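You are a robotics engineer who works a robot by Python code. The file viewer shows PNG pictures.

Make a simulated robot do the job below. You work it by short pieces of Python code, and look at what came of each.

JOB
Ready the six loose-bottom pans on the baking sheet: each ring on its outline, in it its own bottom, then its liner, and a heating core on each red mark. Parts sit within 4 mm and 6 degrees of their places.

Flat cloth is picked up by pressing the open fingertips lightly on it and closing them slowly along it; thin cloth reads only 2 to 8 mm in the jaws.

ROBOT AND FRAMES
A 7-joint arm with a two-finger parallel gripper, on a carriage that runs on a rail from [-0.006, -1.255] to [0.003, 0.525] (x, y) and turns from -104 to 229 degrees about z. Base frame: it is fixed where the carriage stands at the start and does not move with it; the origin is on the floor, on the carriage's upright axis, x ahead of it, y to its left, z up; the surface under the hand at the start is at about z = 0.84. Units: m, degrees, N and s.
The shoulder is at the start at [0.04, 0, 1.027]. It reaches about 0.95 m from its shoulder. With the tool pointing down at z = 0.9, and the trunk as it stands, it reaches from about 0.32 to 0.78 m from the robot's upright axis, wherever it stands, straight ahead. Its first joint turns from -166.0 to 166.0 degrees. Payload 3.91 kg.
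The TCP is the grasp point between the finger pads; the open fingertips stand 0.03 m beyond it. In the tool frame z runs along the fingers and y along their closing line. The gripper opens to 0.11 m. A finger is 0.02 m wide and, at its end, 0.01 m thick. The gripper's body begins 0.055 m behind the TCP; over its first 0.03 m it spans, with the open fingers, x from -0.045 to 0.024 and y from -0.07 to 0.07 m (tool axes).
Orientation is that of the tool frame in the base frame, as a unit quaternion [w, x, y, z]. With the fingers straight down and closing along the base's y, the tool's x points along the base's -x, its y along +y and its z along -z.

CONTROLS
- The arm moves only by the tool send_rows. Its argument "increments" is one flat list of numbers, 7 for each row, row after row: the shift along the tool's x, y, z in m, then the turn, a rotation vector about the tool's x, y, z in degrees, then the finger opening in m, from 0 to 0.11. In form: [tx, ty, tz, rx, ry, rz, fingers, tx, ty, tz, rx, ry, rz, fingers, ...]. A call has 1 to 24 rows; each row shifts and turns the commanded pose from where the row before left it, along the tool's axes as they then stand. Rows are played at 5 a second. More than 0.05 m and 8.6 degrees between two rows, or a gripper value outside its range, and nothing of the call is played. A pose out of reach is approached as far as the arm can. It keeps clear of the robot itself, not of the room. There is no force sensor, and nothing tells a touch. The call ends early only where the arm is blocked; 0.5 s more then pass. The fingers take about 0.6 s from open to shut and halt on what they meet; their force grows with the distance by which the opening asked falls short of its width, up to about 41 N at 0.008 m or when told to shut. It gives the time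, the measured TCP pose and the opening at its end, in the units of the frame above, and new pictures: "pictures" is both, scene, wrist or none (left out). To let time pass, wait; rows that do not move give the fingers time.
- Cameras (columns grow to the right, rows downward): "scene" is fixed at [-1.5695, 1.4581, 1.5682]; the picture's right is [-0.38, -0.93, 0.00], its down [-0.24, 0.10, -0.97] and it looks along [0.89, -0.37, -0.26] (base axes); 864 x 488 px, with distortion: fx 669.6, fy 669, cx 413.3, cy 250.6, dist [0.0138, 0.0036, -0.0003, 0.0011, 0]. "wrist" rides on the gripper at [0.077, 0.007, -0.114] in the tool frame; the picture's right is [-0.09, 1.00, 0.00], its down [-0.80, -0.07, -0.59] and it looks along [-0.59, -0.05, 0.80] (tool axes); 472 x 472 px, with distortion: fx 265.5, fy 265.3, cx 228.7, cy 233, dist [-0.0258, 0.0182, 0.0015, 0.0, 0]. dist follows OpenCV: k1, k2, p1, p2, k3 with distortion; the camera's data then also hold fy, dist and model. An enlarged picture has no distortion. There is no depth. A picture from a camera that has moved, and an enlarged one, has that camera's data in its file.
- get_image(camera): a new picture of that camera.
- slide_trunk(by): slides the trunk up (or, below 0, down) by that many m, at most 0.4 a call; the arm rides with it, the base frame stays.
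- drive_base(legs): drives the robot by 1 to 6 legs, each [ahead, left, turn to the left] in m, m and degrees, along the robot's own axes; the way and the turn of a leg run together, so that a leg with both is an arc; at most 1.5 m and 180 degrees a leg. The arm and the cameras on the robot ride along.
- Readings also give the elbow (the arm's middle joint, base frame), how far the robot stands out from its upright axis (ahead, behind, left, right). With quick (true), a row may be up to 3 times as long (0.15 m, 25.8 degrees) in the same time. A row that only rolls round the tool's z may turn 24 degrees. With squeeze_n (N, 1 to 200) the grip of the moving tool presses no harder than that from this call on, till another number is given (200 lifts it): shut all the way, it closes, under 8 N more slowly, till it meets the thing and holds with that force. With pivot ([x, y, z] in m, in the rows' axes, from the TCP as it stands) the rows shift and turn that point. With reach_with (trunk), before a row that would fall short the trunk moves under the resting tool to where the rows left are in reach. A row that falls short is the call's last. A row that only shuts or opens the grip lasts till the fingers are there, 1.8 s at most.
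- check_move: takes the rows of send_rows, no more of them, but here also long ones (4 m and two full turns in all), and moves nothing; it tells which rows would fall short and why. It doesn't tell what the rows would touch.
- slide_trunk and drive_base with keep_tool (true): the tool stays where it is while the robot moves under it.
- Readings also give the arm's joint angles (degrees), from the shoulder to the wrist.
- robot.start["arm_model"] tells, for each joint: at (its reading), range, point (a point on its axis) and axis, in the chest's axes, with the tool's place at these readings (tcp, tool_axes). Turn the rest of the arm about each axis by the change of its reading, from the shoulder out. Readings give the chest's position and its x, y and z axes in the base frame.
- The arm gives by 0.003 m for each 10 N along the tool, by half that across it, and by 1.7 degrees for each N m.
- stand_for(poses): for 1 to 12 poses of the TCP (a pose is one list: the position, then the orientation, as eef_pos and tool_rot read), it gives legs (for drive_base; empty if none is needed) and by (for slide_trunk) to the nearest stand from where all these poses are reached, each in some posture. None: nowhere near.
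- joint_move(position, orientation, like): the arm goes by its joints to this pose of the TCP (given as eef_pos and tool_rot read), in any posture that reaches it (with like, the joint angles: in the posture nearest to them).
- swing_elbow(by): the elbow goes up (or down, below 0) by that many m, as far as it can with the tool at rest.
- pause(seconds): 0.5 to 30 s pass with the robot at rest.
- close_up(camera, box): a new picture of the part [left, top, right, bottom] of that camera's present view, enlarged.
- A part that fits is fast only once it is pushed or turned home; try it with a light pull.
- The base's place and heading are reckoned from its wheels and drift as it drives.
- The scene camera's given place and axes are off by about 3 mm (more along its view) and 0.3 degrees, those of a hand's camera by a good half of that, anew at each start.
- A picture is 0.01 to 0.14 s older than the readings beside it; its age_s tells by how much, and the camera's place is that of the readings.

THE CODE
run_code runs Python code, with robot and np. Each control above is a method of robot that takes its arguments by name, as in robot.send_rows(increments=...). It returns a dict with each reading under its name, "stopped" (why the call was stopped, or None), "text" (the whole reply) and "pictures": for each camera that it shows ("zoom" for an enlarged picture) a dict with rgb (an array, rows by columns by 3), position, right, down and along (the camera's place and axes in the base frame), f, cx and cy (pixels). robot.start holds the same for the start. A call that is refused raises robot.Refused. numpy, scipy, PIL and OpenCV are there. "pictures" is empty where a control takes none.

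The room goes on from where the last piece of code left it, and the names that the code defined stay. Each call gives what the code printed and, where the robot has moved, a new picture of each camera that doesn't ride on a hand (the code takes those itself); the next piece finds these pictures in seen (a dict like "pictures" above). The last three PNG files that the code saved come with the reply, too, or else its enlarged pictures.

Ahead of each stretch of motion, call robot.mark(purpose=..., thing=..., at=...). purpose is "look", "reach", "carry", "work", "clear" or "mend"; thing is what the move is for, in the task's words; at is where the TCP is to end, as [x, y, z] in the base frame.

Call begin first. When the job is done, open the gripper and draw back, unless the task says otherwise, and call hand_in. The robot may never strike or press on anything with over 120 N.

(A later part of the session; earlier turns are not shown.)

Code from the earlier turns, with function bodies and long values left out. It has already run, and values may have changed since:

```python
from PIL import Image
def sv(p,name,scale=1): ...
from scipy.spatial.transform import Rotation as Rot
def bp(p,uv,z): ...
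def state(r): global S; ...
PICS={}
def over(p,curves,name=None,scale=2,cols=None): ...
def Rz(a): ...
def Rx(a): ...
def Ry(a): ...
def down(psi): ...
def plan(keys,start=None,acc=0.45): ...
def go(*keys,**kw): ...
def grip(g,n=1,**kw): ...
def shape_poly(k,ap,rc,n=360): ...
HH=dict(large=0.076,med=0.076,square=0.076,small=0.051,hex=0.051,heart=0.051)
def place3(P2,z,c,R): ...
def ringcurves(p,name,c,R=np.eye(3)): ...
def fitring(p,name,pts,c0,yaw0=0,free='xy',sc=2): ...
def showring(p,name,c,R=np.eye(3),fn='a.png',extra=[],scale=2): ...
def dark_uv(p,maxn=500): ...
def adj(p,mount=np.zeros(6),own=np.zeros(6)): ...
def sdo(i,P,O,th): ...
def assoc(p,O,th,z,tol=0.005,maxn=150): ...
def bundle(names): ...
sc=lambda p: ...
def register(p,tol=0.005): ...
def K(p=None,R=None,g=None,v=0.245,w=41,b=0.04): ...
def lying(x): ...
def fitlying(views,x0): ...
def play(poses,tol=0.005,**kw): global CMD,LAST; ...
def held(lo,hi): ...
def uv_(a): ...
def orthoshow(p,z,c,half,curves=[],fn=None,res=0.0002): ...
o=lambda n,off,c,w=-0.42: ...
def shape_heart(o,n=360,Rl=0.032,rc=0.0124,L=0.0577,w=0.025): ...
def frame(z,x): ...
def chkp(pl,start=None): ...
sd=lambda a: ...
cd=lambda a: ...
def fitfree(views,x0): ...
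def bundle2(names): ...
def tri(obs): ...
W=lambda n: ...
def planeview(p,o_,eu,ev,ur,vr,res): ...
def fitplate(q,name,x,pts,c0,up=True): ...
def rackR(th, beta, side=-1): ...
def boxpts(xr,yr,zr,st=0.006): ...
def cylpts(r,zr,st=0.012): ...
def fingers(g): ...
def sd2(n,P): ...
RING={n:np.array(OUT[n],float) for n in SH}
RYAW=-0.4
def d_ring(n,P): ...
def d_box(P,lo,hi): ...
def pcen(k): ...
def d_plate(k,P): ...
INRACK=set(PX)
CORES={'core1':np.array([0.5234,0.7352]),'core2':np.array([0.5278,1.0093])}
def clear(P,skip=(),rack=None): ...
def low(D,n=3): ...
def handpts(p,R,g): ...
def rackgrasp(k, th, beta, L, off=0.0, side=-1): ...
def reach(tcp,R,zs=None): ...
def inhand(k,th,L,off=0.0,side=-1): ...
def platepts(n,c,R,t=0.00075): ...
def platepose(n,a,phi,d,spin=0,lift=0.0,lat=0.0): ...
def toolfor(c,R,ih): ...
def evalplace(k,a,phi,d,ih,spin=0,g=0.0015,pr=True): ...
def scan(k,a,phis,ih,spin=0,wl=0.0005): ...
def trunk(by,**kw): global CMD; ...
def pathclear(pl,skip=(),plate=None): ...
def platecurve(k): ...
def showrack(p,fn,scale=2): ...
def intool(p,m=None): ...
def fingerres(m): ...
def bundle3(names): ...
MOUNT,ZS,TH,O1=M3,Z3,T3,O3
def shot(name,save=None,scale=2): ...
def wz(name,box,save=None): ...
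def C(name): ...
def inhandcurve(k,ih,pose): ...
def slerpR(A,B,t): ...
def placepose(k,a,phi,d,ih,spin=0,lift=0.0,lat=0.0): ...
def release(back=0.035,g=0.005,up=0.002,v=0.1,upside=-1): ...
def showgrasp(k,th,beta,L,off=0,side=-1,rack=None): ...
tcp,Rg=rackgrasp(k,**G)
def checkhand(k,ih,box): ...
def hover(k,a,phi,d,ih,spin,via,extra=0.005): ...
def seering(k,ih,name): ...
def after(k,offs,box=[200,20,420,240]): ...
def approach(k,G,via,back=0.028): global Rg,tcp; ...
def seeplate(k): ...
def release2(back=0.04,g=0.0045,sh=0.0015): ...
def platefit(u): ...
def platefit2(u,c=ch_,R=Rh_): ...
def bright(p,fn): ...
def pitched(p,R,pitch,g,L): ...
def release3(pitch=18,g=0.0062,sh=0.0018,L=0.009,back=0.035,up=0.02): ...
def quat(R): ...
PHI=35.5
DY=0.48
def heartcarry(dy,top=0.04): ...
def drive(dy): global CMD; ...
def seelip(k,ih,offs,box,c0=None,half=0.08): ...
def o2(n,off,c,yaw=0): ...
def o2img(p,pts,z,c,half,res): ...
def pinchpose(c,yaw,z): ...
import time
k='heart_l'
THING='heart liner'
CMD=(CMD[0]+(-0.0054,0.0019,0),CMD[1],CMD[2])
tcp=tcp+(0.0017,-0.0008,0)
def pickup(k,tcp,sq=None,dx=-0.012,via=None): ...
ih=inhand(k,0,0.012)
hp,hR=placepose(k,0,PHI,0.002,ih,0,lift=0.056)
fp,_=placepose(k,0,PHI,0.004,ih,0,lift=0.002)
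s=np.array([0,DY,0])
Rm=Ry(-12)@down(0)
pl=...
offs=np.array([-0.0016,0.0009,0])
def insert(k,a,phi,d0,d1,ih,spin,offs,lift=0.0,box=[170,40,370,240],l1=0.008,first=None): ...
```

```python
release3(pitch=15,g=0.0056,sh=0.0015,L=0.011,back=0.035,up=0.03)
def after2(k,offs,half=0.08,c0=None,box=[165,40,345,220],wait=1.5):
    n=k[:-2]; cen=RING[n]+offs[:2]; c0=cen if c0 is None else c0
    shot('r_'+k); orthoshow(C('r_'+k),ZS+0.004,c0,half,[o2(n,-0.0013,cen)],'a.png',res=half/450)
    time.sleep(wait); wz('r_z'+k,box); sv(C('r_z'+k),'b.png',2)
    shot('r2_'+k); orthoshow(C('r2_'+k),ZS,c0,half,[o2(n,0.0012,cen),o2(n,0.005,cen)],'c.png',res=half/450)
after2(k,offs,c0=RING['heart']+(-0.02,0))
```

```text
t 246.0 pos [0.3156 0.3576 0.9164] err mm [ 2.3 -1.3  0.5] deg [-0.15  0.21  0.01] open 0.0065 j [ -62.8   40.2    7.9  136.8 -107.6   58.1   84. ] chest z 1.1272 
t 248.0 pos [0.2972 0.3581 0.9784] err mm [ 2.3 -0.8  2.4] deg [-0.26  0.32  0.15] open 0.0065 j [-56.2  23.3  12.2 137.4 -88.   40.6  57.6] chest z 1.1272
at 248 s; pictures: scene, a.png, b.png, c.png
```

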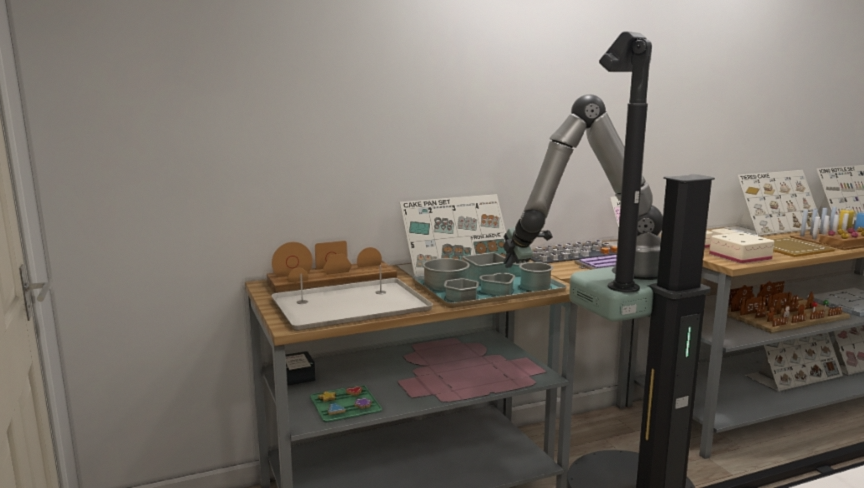

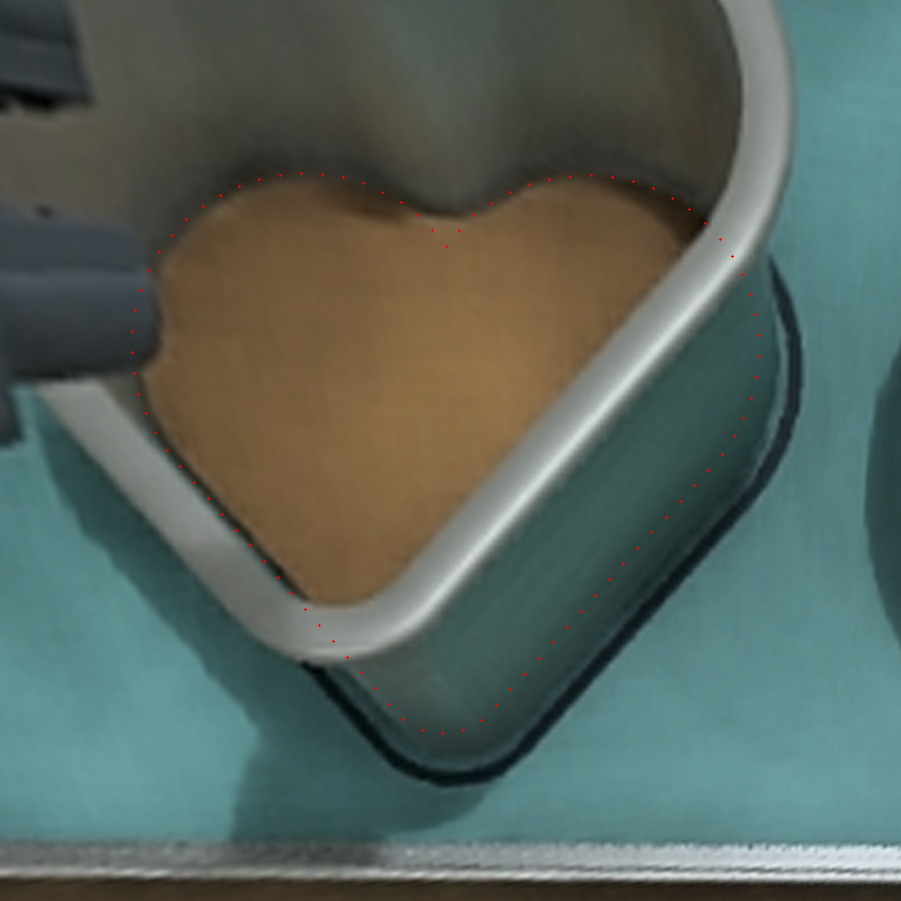

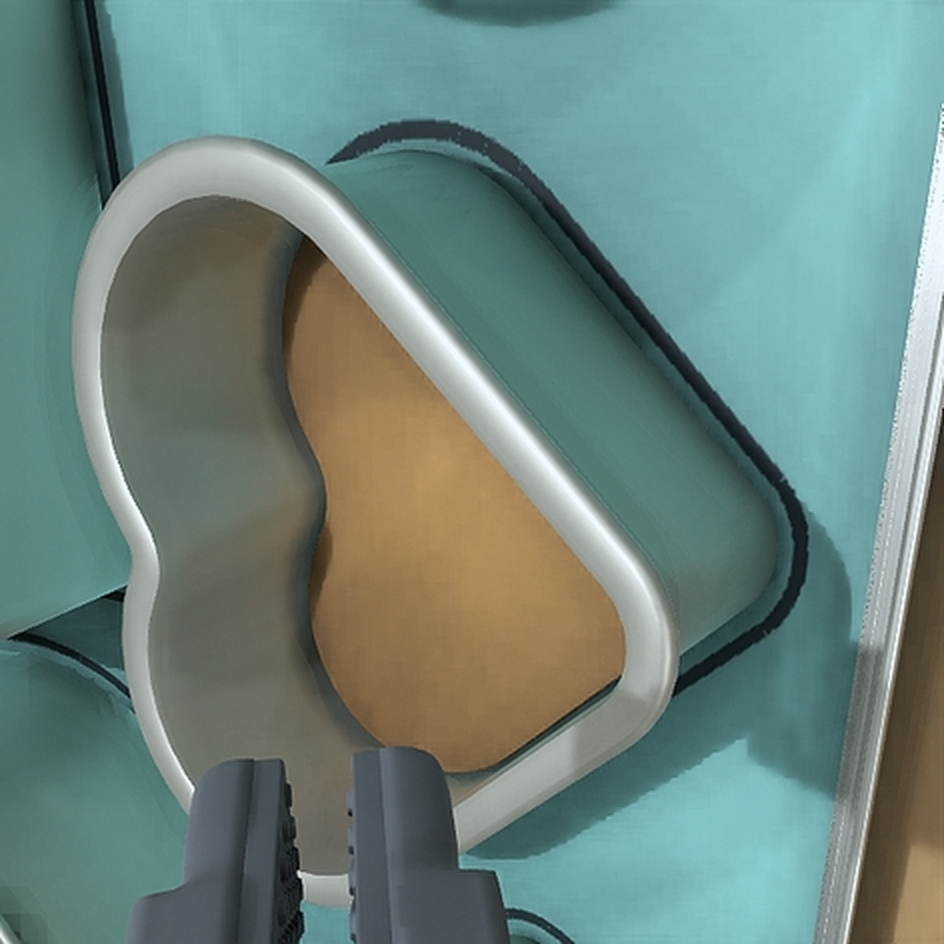

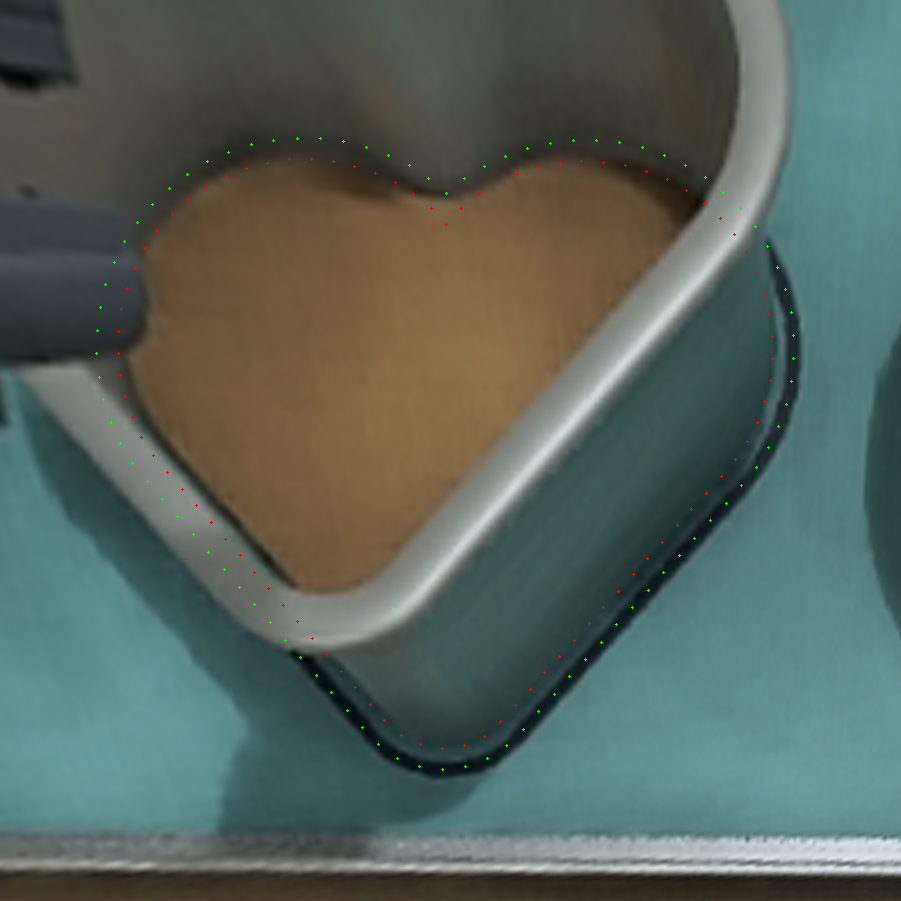

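```python
def best(k,rack,ths,betas,Ls,offs_=(0,),n=6,rmax=0.733):
    out=[]
    for th in ths:
        for beta in betas:
            for L in Ls:
                for off in offs_:
                    t_,R_=rackgrasp(k,th,beta,L,off); r=max(reach(t_+(0,0,dz),R_,1.127)[0] for dz in (0,0.032))
                    if r>rmax: continue
                    D=clear(handpts(t_,R_,0.016),(k,),rack); out.append((beta,-min(D.values()),th,L,off,r,low(D)))
    out=[o_ for o_ in out if -o_[1]>0.007]; out.sort()
    for o_ in out[:n]: print(k,'th',o_[2],'beta',o_[0],'L',o_[3],'off',o_[4],'reach %.3f'%o_[5],o_[6])
R_all=set(INRACK); print(R_all)
best('small_l',R_all,(15,20,25,30,35),(0,2),(0.010,),n=5)
best('hex_l',R_all-{'small_l'},(0,6,12,18),(0,2,4),(0.012,),n=4)
best('med_l',R_all-{'small_l','hex_l'},(0,10,20),(0,1,2,4),(0.011,),n=4)
best('large_l',{'square_l','large_l'},(40,45,50,55,60,65,70),(0,2,4,6),(0.011,),n=5)
best('square_l',{'square_l'},(20,25,30,35,45,55,65),(4,6,8,10,12),(0.013,),(-0.01,0),n=8)
```

```text
{'large_l', 'small_l', 'med_l', 'square_l', 'hex_l'}
small_l th 35 beta 0 L 0.01 off 0 reach 0.708 large_l 24.8 rack 29.3 hex_l 33.5
small_l th 30 beta 0 L 0.01 off 0 reach 0.716 large_l 24.5 rack 31.4 table 39.4
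small_l th 25 beta 0 L 0.01 off 0 reach 0.726 large_l 24.2 rack 33.3 table 41.3
small_l th 35 beta 2 L 0.01 off 0 reach 0.701 large_l 28.1 rack 28.9 hex_l 35.5
small_l th 30 beta 2 L 0.01 off 0 reach 0.709 large_l 27.6 rack 30.9 table 38.8
hex_l th 12 beta 0 L 0.012 off 0 reach 0.722 square_l 44.5 rack 58.9 table 66.9
hex_l th 18 beta 0 L 0.012 off 0 reach 0.713 square_l 41.9 rack 58.2 table 66.2
hex_l th 6 beta 2 L 0.012 off 0 reach 0.726 square_l 50.8 rack 59.1 table 67.1
hex_l th 12 beta 2 L 0.012 off 0 reach 0.715 square_l 47.6 rack 58.3 table 66.3
med_l th 10 beta 0 L 0.011 off 0 reach 0.728 wall 39.2 card 50.6 rack 62.8
med_l th 20 beta 0 L 0.011 off 0 reach 0.720 card 11.9 wall 39.2 rack 59.4
med_l th 10 beta 1 L 0.011 off 0 reach 0.724 wall 40.6 card 51.3 rack 62.5
med_l th 20 beta 1 L 0.011 off 0 reach 0.716 card 13.3 wall 40.6 rack 59.1
large_l th 55 beta 4 L 0.011 off 0 reach 0.733 square_l 17.1 wall 44.9 rack 78.2
large_l th 50 beta 6 L 0.011 off 0 reach 0.730 square_l 25.9 wall 47.8 rack 82.7
large_l th 55 beta 6 L 0.011 off 0 reach 0.725 square_l 17.9 wall 47.8 rack 77.9
square_l th 45 beta 8 L 0.013 off 0 reach 0.728 card 7.8 wall 10.7 rack 79.7
square_l th 35 beta 10 L 0.013 off -0.01 reach 0.727 wall 13.7 card 53.8 rack 81.2
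square_l th 35 beta 10 L 0.013 off 0 reach 0.730 wall 13.7 card 63.8 rack 82.0
square_l th 45 beta 10 L 0.013 off 0 reach 0.721 card 11.2 wall 13.7 rack 79.3
square_l th 25 beta 12 L 0.013 off -0.01 reach 0.732 wall 16.7 rack 81.6 table 89.6
square_l th 30 beta 12 L 0.013 off -0.01 reach 0.725 wall 16.7 rack 81.5 card 81.7
square_l th 30 beta 12 L 0.013 off 0 reach 0.728 wall 16.7 rack 81.5 table 89.5
square_l th 35 beta 12 L 0.013 off -0.01 reach 0.720 wall 16.7 card 56.1 rack 80.7
at 248 s; pictures: none, as the robot has not moved
```

```python
k='small_l'; THING='small round liner'; G=dict(th=28,beta=0,L=0.010,off=0)
sweep=[(CMD[0]+(0,y,0),CMD[1],CMD[2]) for y in np.linspace(0,DY,25)]; print(pathclear(sweep))
robot.mark(purpose='reach',thing=THING,at=list(rackgrasp(k,**G)[0]))
R_old=CMD[1]; drive(DY+0.004)
CMD=(S['p']+(0.0008,-0.0005,-0.0005),R_old,CMD[2])
pl=approach(k,G,[((0.42,0.86,1.03),down(10)@Rx(0),0.06),((0.58,0.91,1.04),Rx(20)@down(-70),0.05)])
D={}
for q in pl:
    for n,v in clear(handpts(*q)).items(): D[n]=min(D.get(n,9),v)
print(low(D,6)); assert min(D.values())>0.012
play(pl); seeplate(k)
```

```text
ring_hex 51.0 ring_heart 51.0 table 82.4 ring_med 94.2 ring_large 117.7
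t 251.1 pos [0.2994 0.8447 0.9782] err mm [ 3.3 -4.1  2.2] deg [-0.32  0.17 -0.3 ] open 0.0065 j [-56.2  23.3  12.2 137.4 -88.   40.6  57.7] chest z 1.1267 
[-0.0007  0.0446  0.4   ] [0.0038 0.5314 1.    ] None
small_l 19.0 large_l 39.9 hex_l 54.1 rack 56.7 table 64.7 | grasp large_l 24.3 rack 32.0 table 40.0 max reach 0.720
28 rows: every row is in reach
small_l 19.0 large_l 39.9 hex_l 54.1 rack 56.7 table 64.7 square_l 70.0
t 254.9 pos [0.4431 0.8689 1.0295] err mm [-0.9  1.4 -2. ] deg [-0.36  0.32  0.29] open 0.0159 j [-24.8  31.2  17.7  99.6  -7.6  50.8  47.3] chest z 1.1267 
t 257.9 pos [0.6718 0.949  0.9548] err mm [-2.  -0.6 -3.1] deg [-0.42  0.49  0.37] open 0.0159 j [-24.   66.7   6.3  46.4  22.9  56.8 105.5] chest z 1.1267
at 258 s; pictures: scene, a.png, b.png
```

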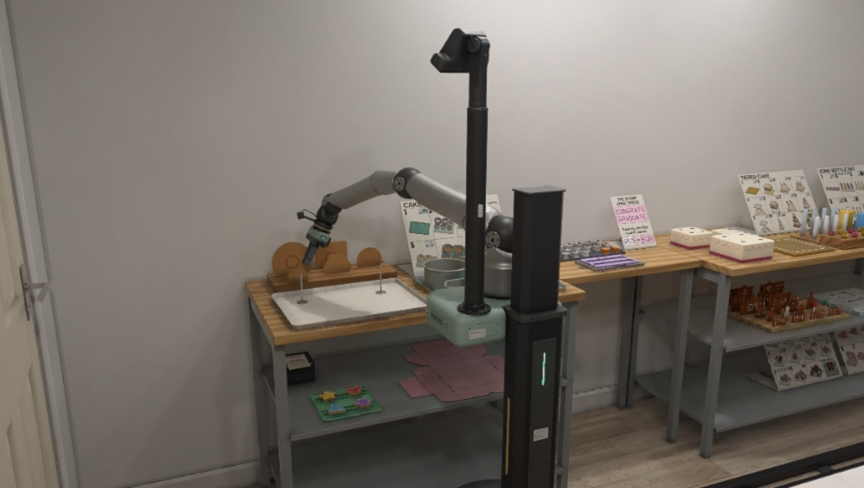

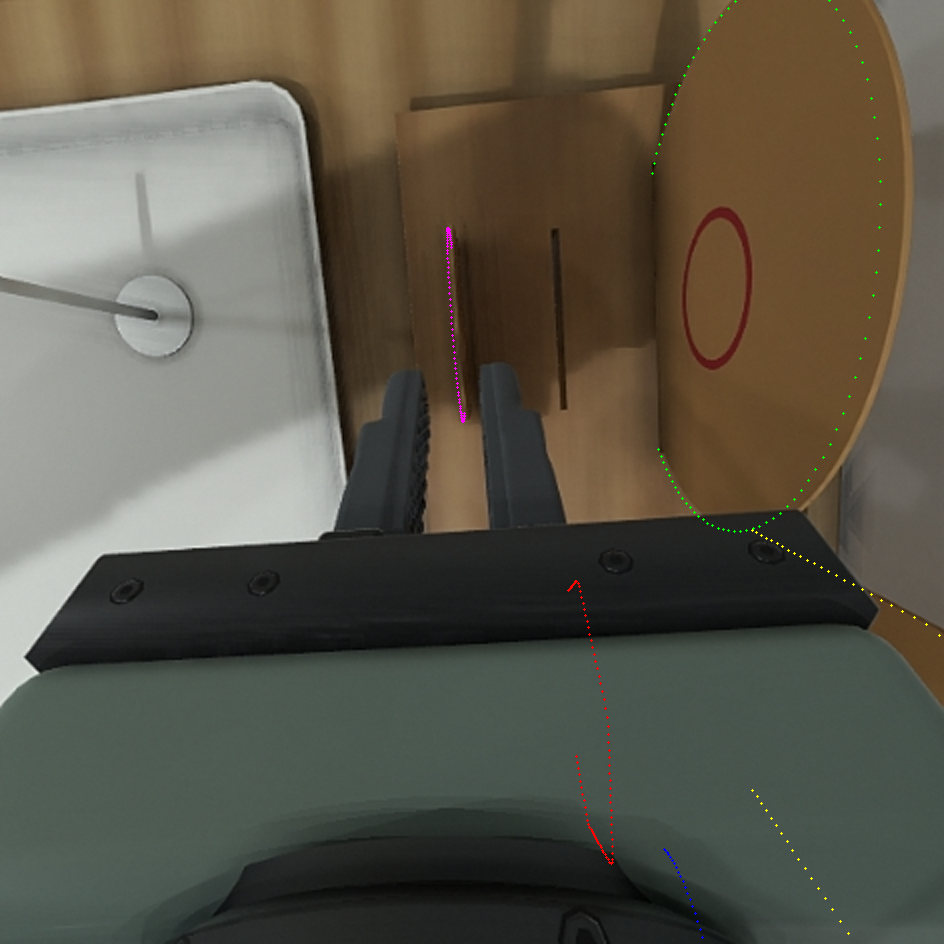

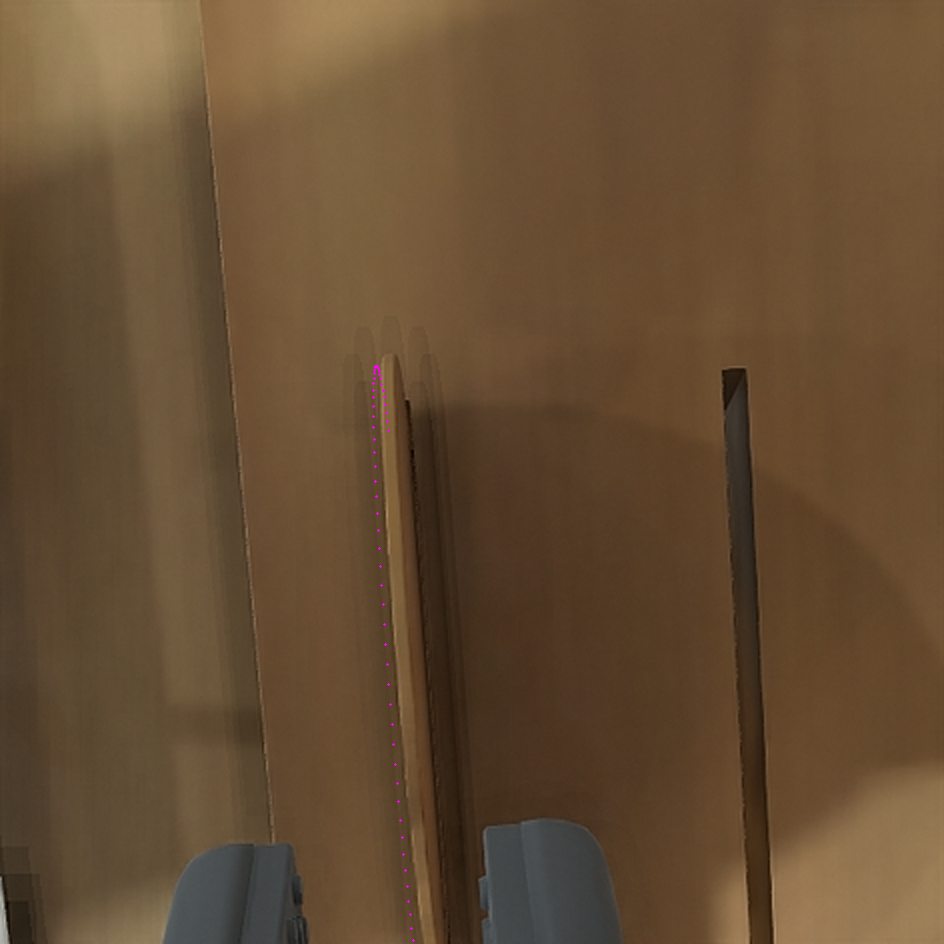

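```python
dR=Rot.from_rotvec(np.radians([-0.3,0.33,0.25])).as_matrix()
CMD=(CMD[0]+(0,0,-0.0017),dR@CMD[1],CMD[2])
for nme in ('pre_'+k,'pre_z'+k): PICS[nme]['cmd']=CMD
p=C('pre_'+k)
def shifted(p,t): q=dict(p); q['position']=p['position']+t; return q
Lpts=np.array([(880,30),(900,100),(908,190),(900,300),(880,390),(850,455),(812,505)])/2-0.25
print(bp(p,np.array([(154,316)])/2-0.25,0.844) if True else None, CORES)
showrack(p,'a.png'); showrack(C('pre_z'+k),'b.png')
```

```text
[[0.5289 1.0105 0.844 ]] {'core1': array([0.5234, 0.7352]), 'core2': array([0.5278, 1.0093])}
at 258 s; pictures: a.png, b.png
```

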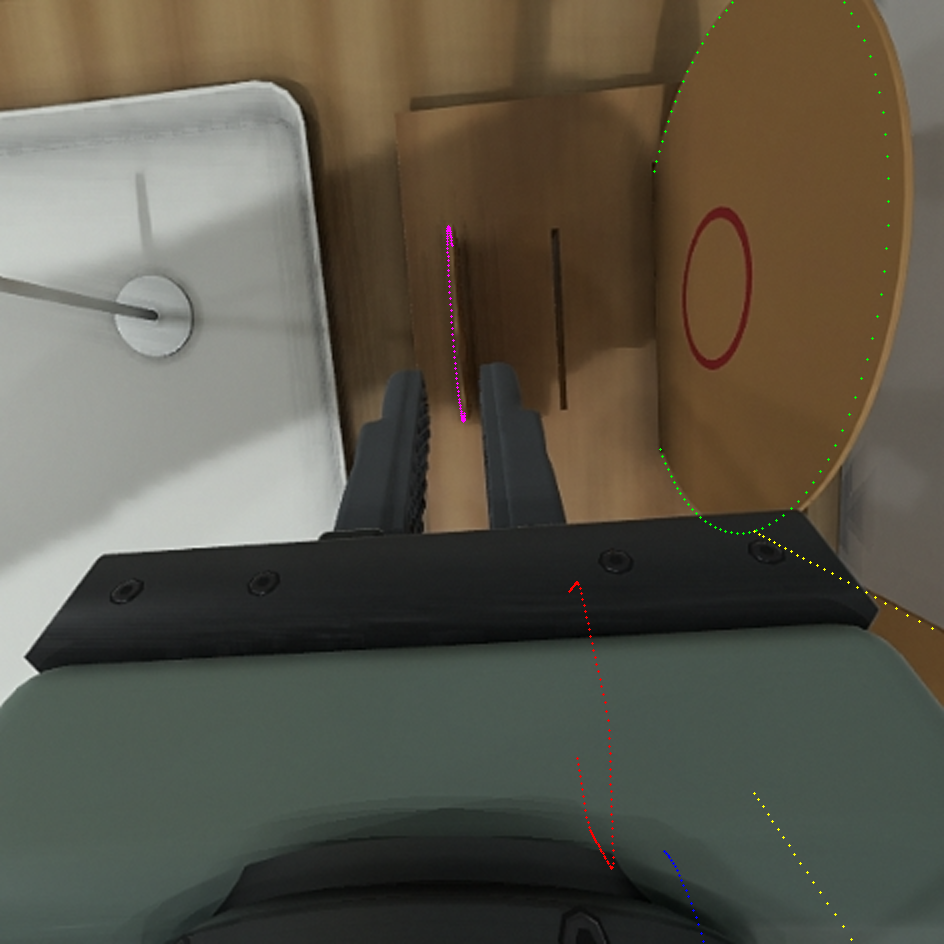

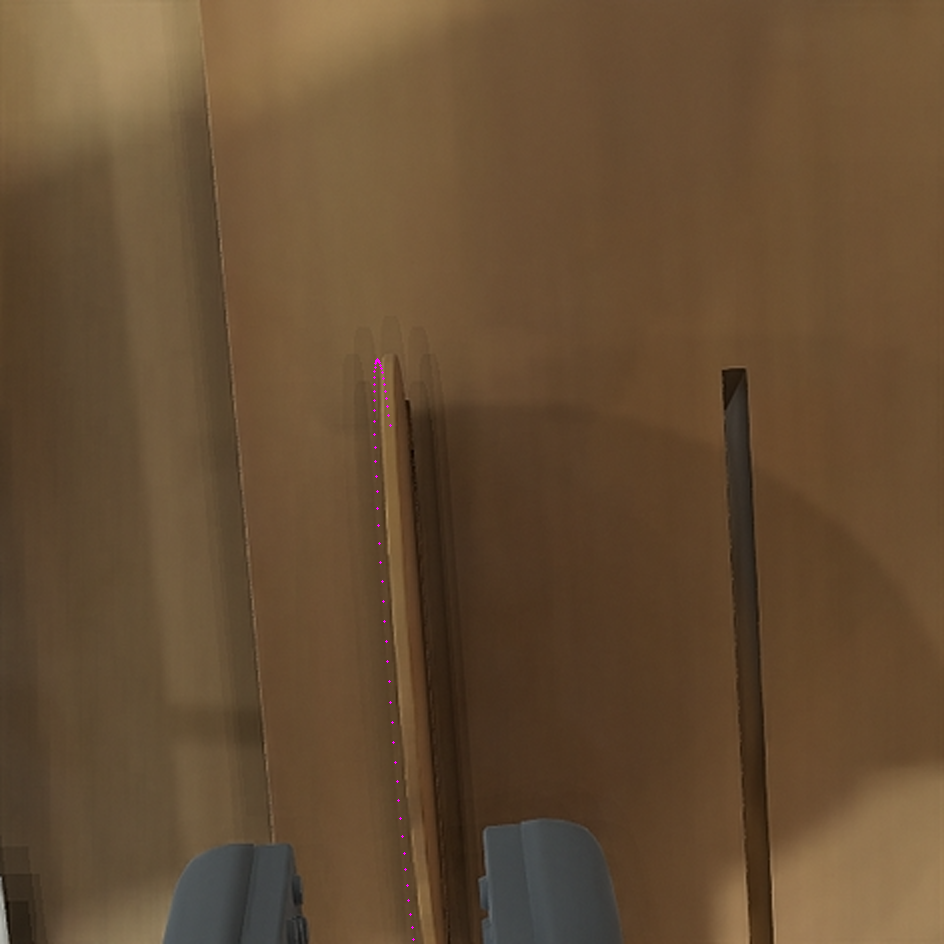

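```python
def pickup(k,tcp,sq=None,dx=-0.012,via=None):
    go(*([K(via,Rg,v=0.05,b=0.004)] if via is not None else []),K(tcp,Rg,v=0.06))
    kw={} if sq is None else dict(squeeze_n=sq)
    grip(0.0,**kw); held(-0.0005,0.004); shot('g_'+k)
    robot.mark(purpose='carry',thing=THING,at=[*RING[k[:-2]],0.93])
    go(K(tcp+(0,0,0.032),v=0.05,b=0.006),K(tcp+(dx,0,0.065),v=0.1)); held(-0.0005,0.004); INRACK.discard(k)
tcp=tcp+(0.0014,0.0005,0)
pickup(k,tcp,dx=-0.012)
ih=inhand(k,28,0.010); checkhand(k,ih,[265,215,355,285])
```

```text
t 258.9 pos [0.6744 0.9636 0.9327] err mm [-0.8  0.3 -0.5] deg [-0.1  -0.22 -0.14] open 0.0159 j [-25.2  69.9   6.1  43.7  23.   55.1 106.1] chest z 1.1267 
t 259.5 pos [0.6747 0.9635 0.933 ] err mm [-0.5  0.2 -0.2] deg [-0.01 -0.43 -0.27] open 0.0001 j [-25.2  69.8   6.1  43.8  23.   54.9 106.1] chest z 1.1267 
t 261.1 pos [0.6613 0.9644 0.9974] err mm [-1.9  1.1 -0.8] deg [-0.08 -0.24 -0.06] open 0.0 j [-25.6  62.    5.7  48.9  22.9  57.2 108.1] chest z 1.1267
at 261 s; pictures: scene, a.png, b.png
```

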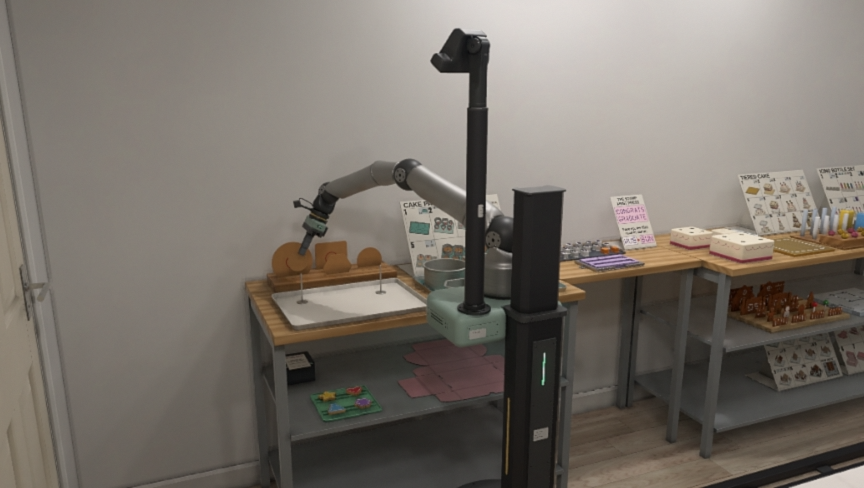

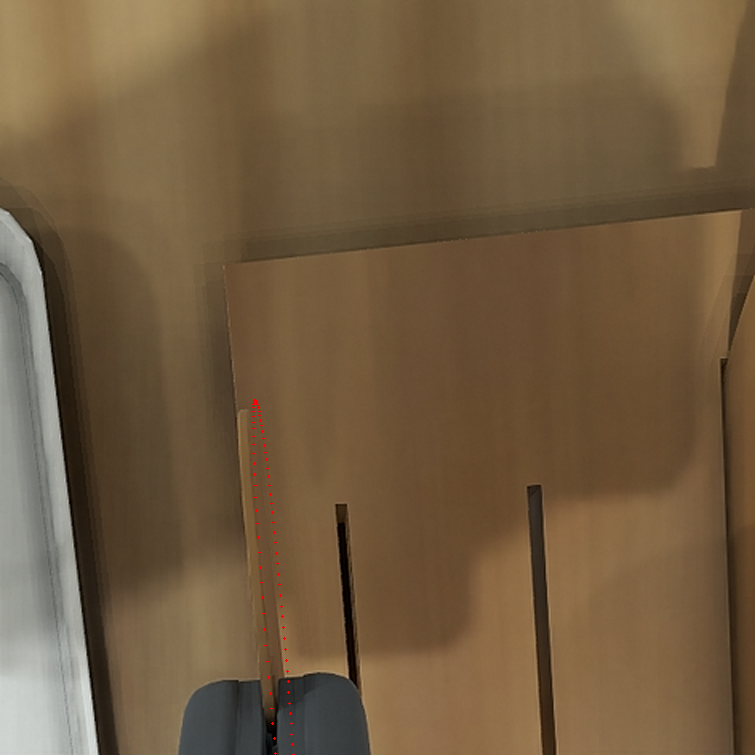

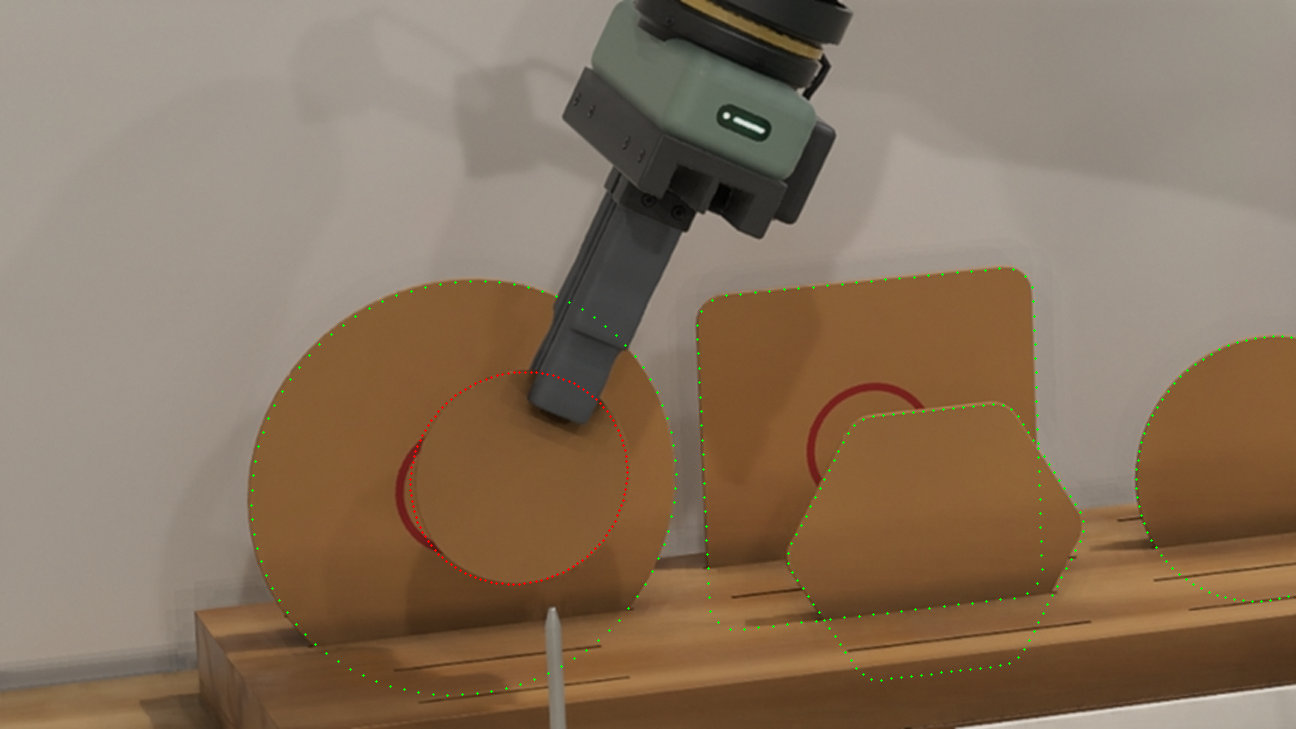

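```python
def tweak(ih,dx=0,tilt=0,dz=0):
    pv=np.array([0,0,0.025]); Rr=Rx(tilt); return Rr@(ih[0]-pv)+pv+(dx,0,dz),Rr@ih[1]
ih=tweak(inhand(k,28,0.010),-0.0012,2.0)
pl,hp=hover(k,90,46,0.001,ih,28,[((0.635,0.91,1.05),0.05,0.04),((0.55,0.62,1.08),0.45,0.1),((0.525,0.25,1.07),0.95,0.08)])
evalplace(k,90,46,0.0045,ih,28)
assert 'every row' in chkp(pl+[placepose(k,90,46,0.0045,ih,28)+(0.0,)])
robot.mark(purpose='carry',thing=THING,at=list(placepose(k,90,46,0.0045,ih,28,lift=0.002)[0]))
play(pl); held(-0.0005,0.004); seering(k,ih,'h_'+k)
wz('h_z'+k,[168,80,288,200]); over(C('h_z'+k),[inhandcurve(k,ih,CMD)[::3]],'c.png',1.6);
```

```text
[0.5368 0.1542 0.9675] ring_small 14.1 ring_square 31.6 table 37.7 rack 51.1 core1 55.3 max reach 0.707
small_l a 90 phi 46 d 4.5: wall 0.7 onlip 1.7 | ring_small 3.7 table 19.7 ring_square 67.6 | wrist [0.536 0.021 1.064] 0.708
22 rows: every row is in reach
t 265.8 pos [0.5341 0.1564 0.9676] err mm [-2.7  2.2  0.1] deg [ 0.09 -0.28  0.17] open 0.0 j [ 41.9  68.2 -13.1  47.1  38.6  99.9 125.1] chest z 1.1267
at 266 s; pictures: scene, a.png, b.png, c.png
```

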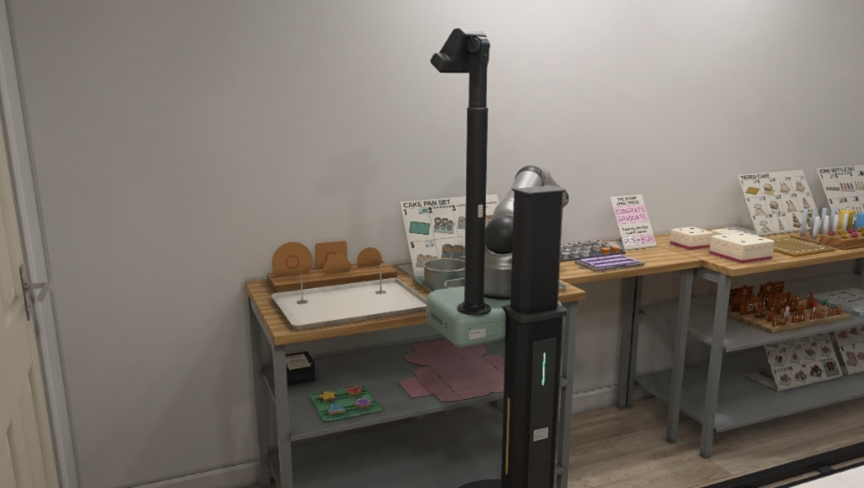

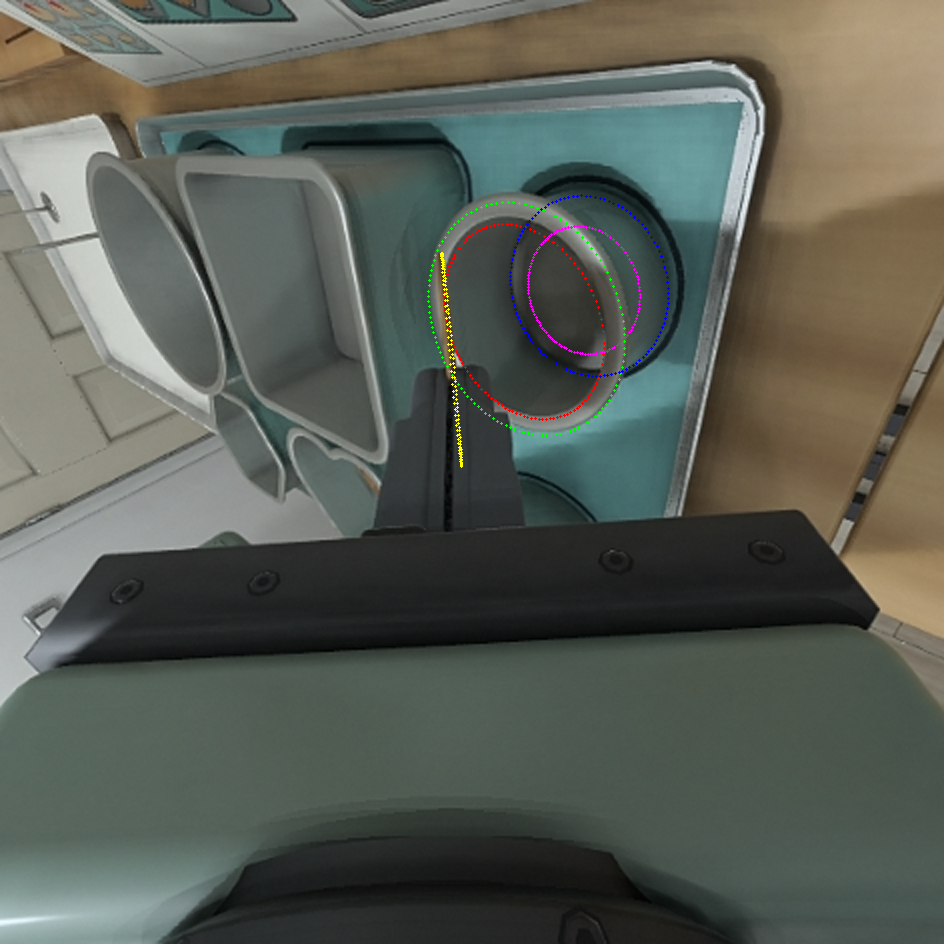

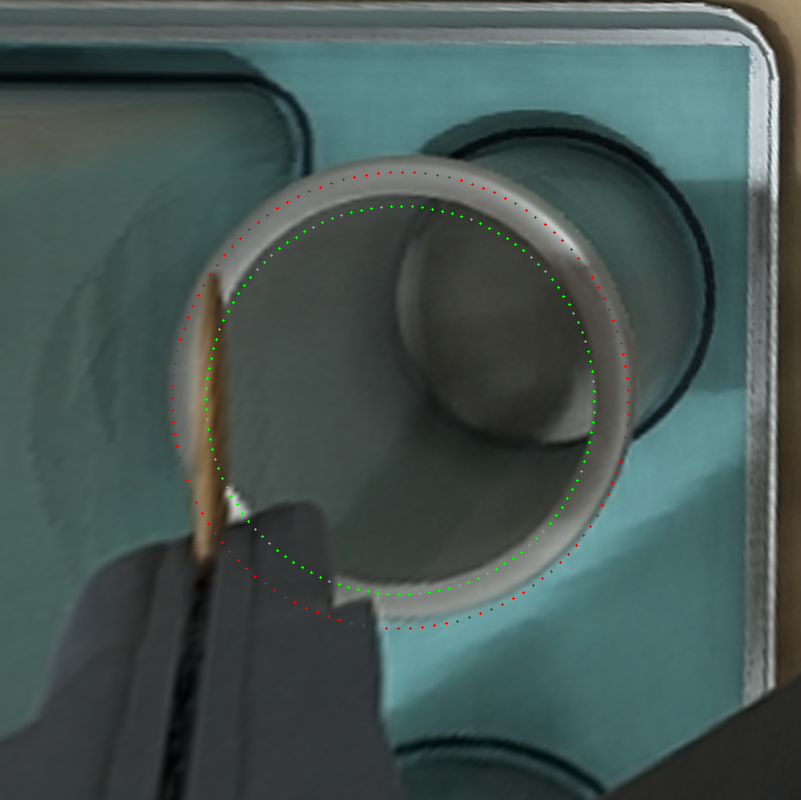

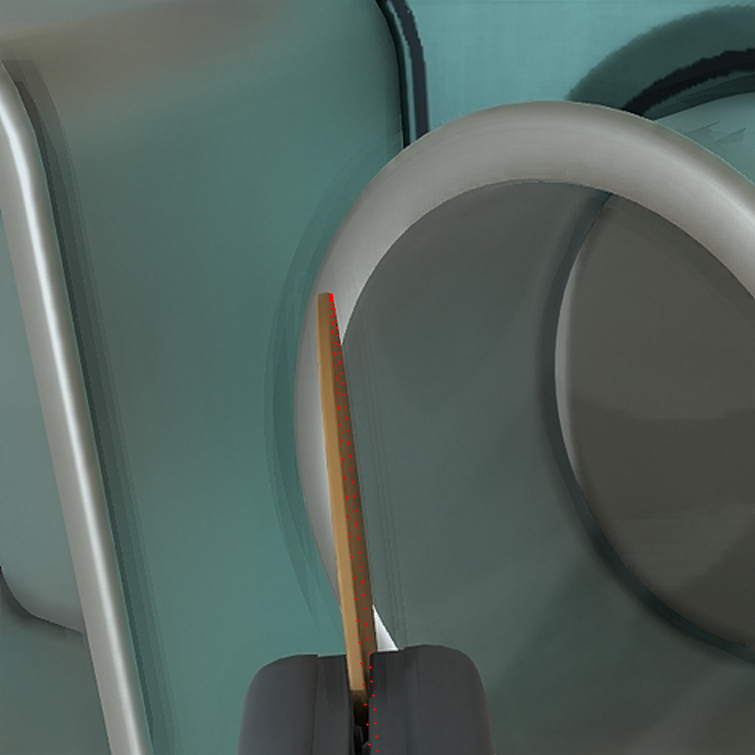

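```python
offs=np.array([0.0025,-0.0008,0])
insert(k,90,46,0.0005,0.0045,ih,28,offs,lift=0.0025)
Image.open('a.png').save('d.png')
release3(pitch=14,g=0.0052,sh=0.0015,L=0.009,back=0.035,up=0.025)
after2(k,offs,half=0.06,box=[160,60,320,220])
```

```text
6 rows: every row is in reach
t 267.2 pos [0.5386 0.1577 0.9142] err mm [-0.7  0.8  0.2] deg [ 0.09 -0.13  0.1 ] open 0.0 j [ 41.9  73.4 -12.7  45.2  39.   96.7 124. ] chest z 1.1267 
t 267.9 pos [0.5385 0.1585 0.9155] err mm [-0.8  0.5  0.5] deg [ 0.09 -0.28  0.17] open 0.0044 j [ 41.9  73.1 -12.7  45.6  38.9  96.6 123.9] chest z 1.1267 
t 269.4 pos [0.5364 0.1474 0.9732] err mm [-2.8  1.3 -0.1] deg [ 0.13 -0.14  0.01] open 0.0044 j [ 36.9  61.6 -17.9  55.9  34.4  87.6 123.7] chest z 1.1267
at 269 s; pictures: scene, a.png, b.png, c.png
```

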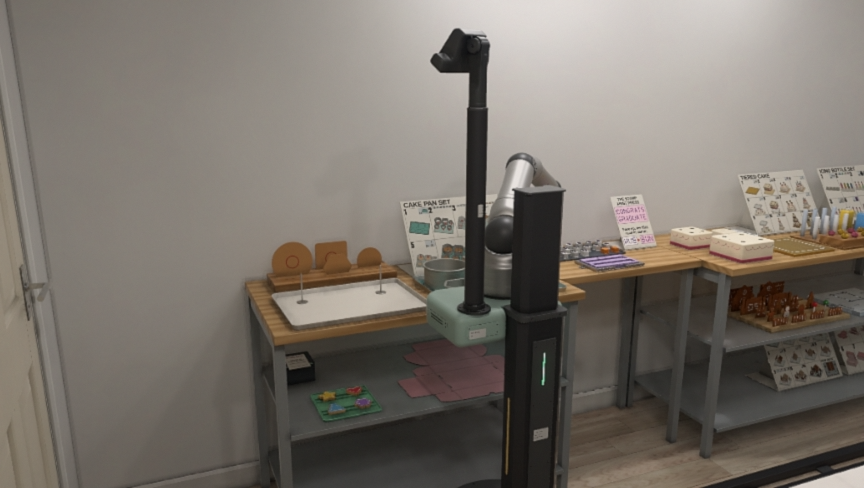

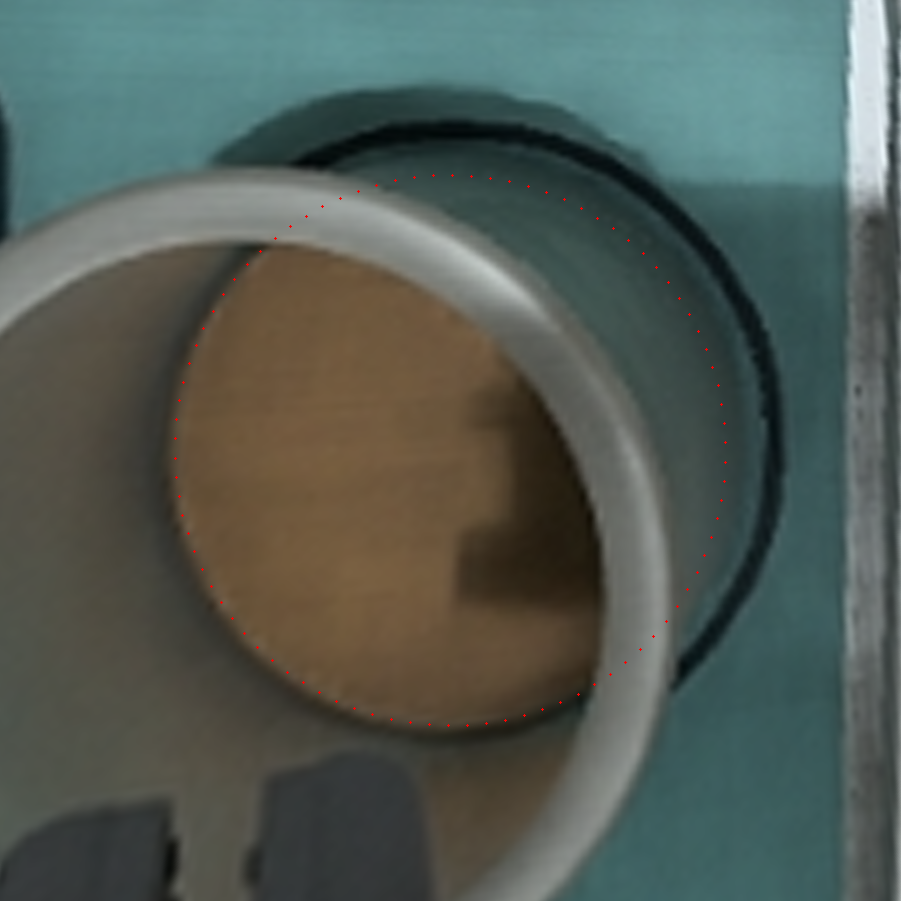

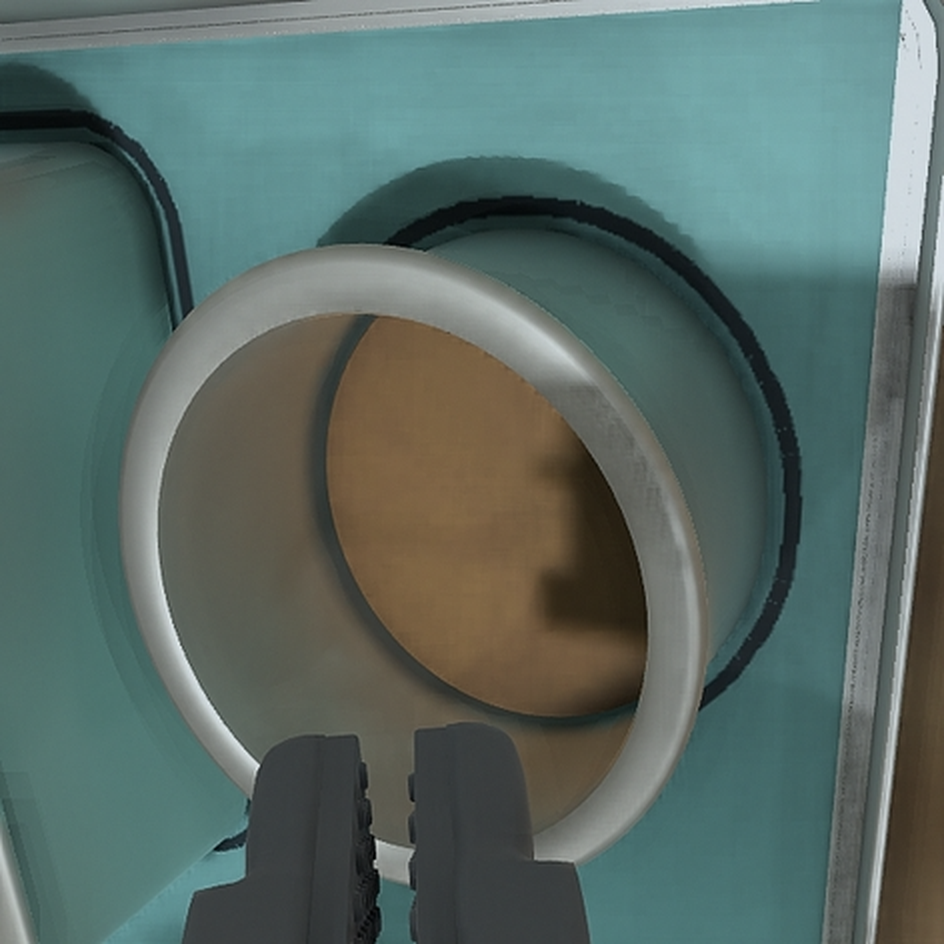

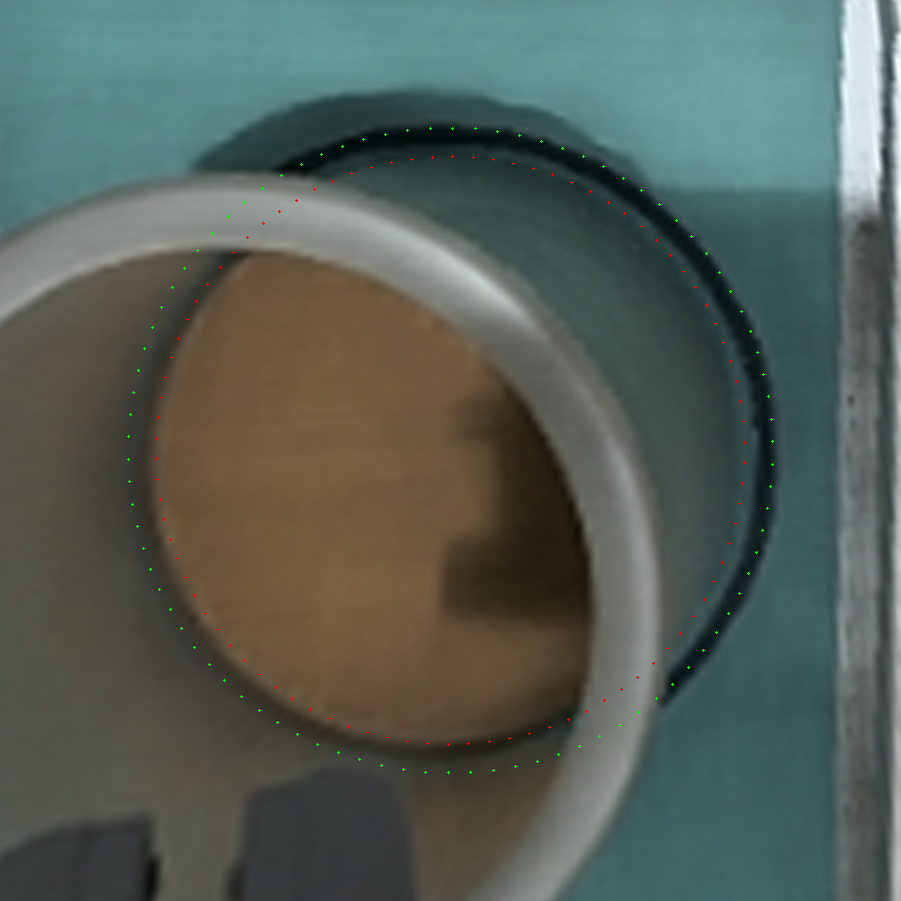

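```python
k='hex_l'; THING='hexagon liner'; G=dict(th=10,beta=0,L=0.012,off=0)
ih=inhand(k,10,0.012)
for phi in (35,37,39): evalplace(k,-120,phi,0.003,ih,0)
print(reach(*placepose(k,-120,37,0.003,ih,0),1.127))
pl=approach(k,G,[((0.53,0.17,1.04),0.05,0.04),((0.53,0.55,1.07),0.55,0.1),((0.62,0.77,1.05),0.92,0.05)])
def safe(pl,m=0.012):
    D={}
    for q in pl:
        for n,v in clear(handpts(*q)).items(): D[n]=min(D.get(n,9),v)
    assert min(D.values())>m, low(D)
safe(pl)
robot.mark(purpose='reach',thing=THING,at=list(tcp))
play(pl); seeplate(k)
```

```text
hex_l a -120 phi 35 d 3.0: wall 0.2 onlip 2.9 | ring_hex 2.0 ring_large 3.3 table 20.0 | wrist [0.509 0.667 1.025] 0.500
hex_l a -120 phi 37 d 3.0: wall 0.2 onlip 1.9 | ring_hex 5.0 ring_large 6.8 table 22.6 | wrist [0.506 0.663 1.034] 0.494
hex_l a -120 phi 39 d 3.0: wall 0.2 onlip 0.9 | ring_hex 7.8 ring_large 11.0 table 25.0 | wrist [0.504 0.658 1.043] 0.489
(np.float64(0.49433191794229775), np.float64(1.0338679841877119))
hex_l 15.6 square_l 58.5 ring_small 60.2 wall 79.2 med_l 81.9 | grasp square_l 45.6 rack 59.1 table 67.1 max reach 0.726
21 rows: every row is in reach
t 273.5 pos [0.7131 0.8173 0.986 ] err mm [-1.7  0.9 -2. ] deg [-0.18 -0.09  0.07] open 0.0163 j [-19.6  64.9   0.7  41.5   9.   70.3 107.8] chest z 1.1283
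at 274 s; pictures: scene, a.png, b.png
```

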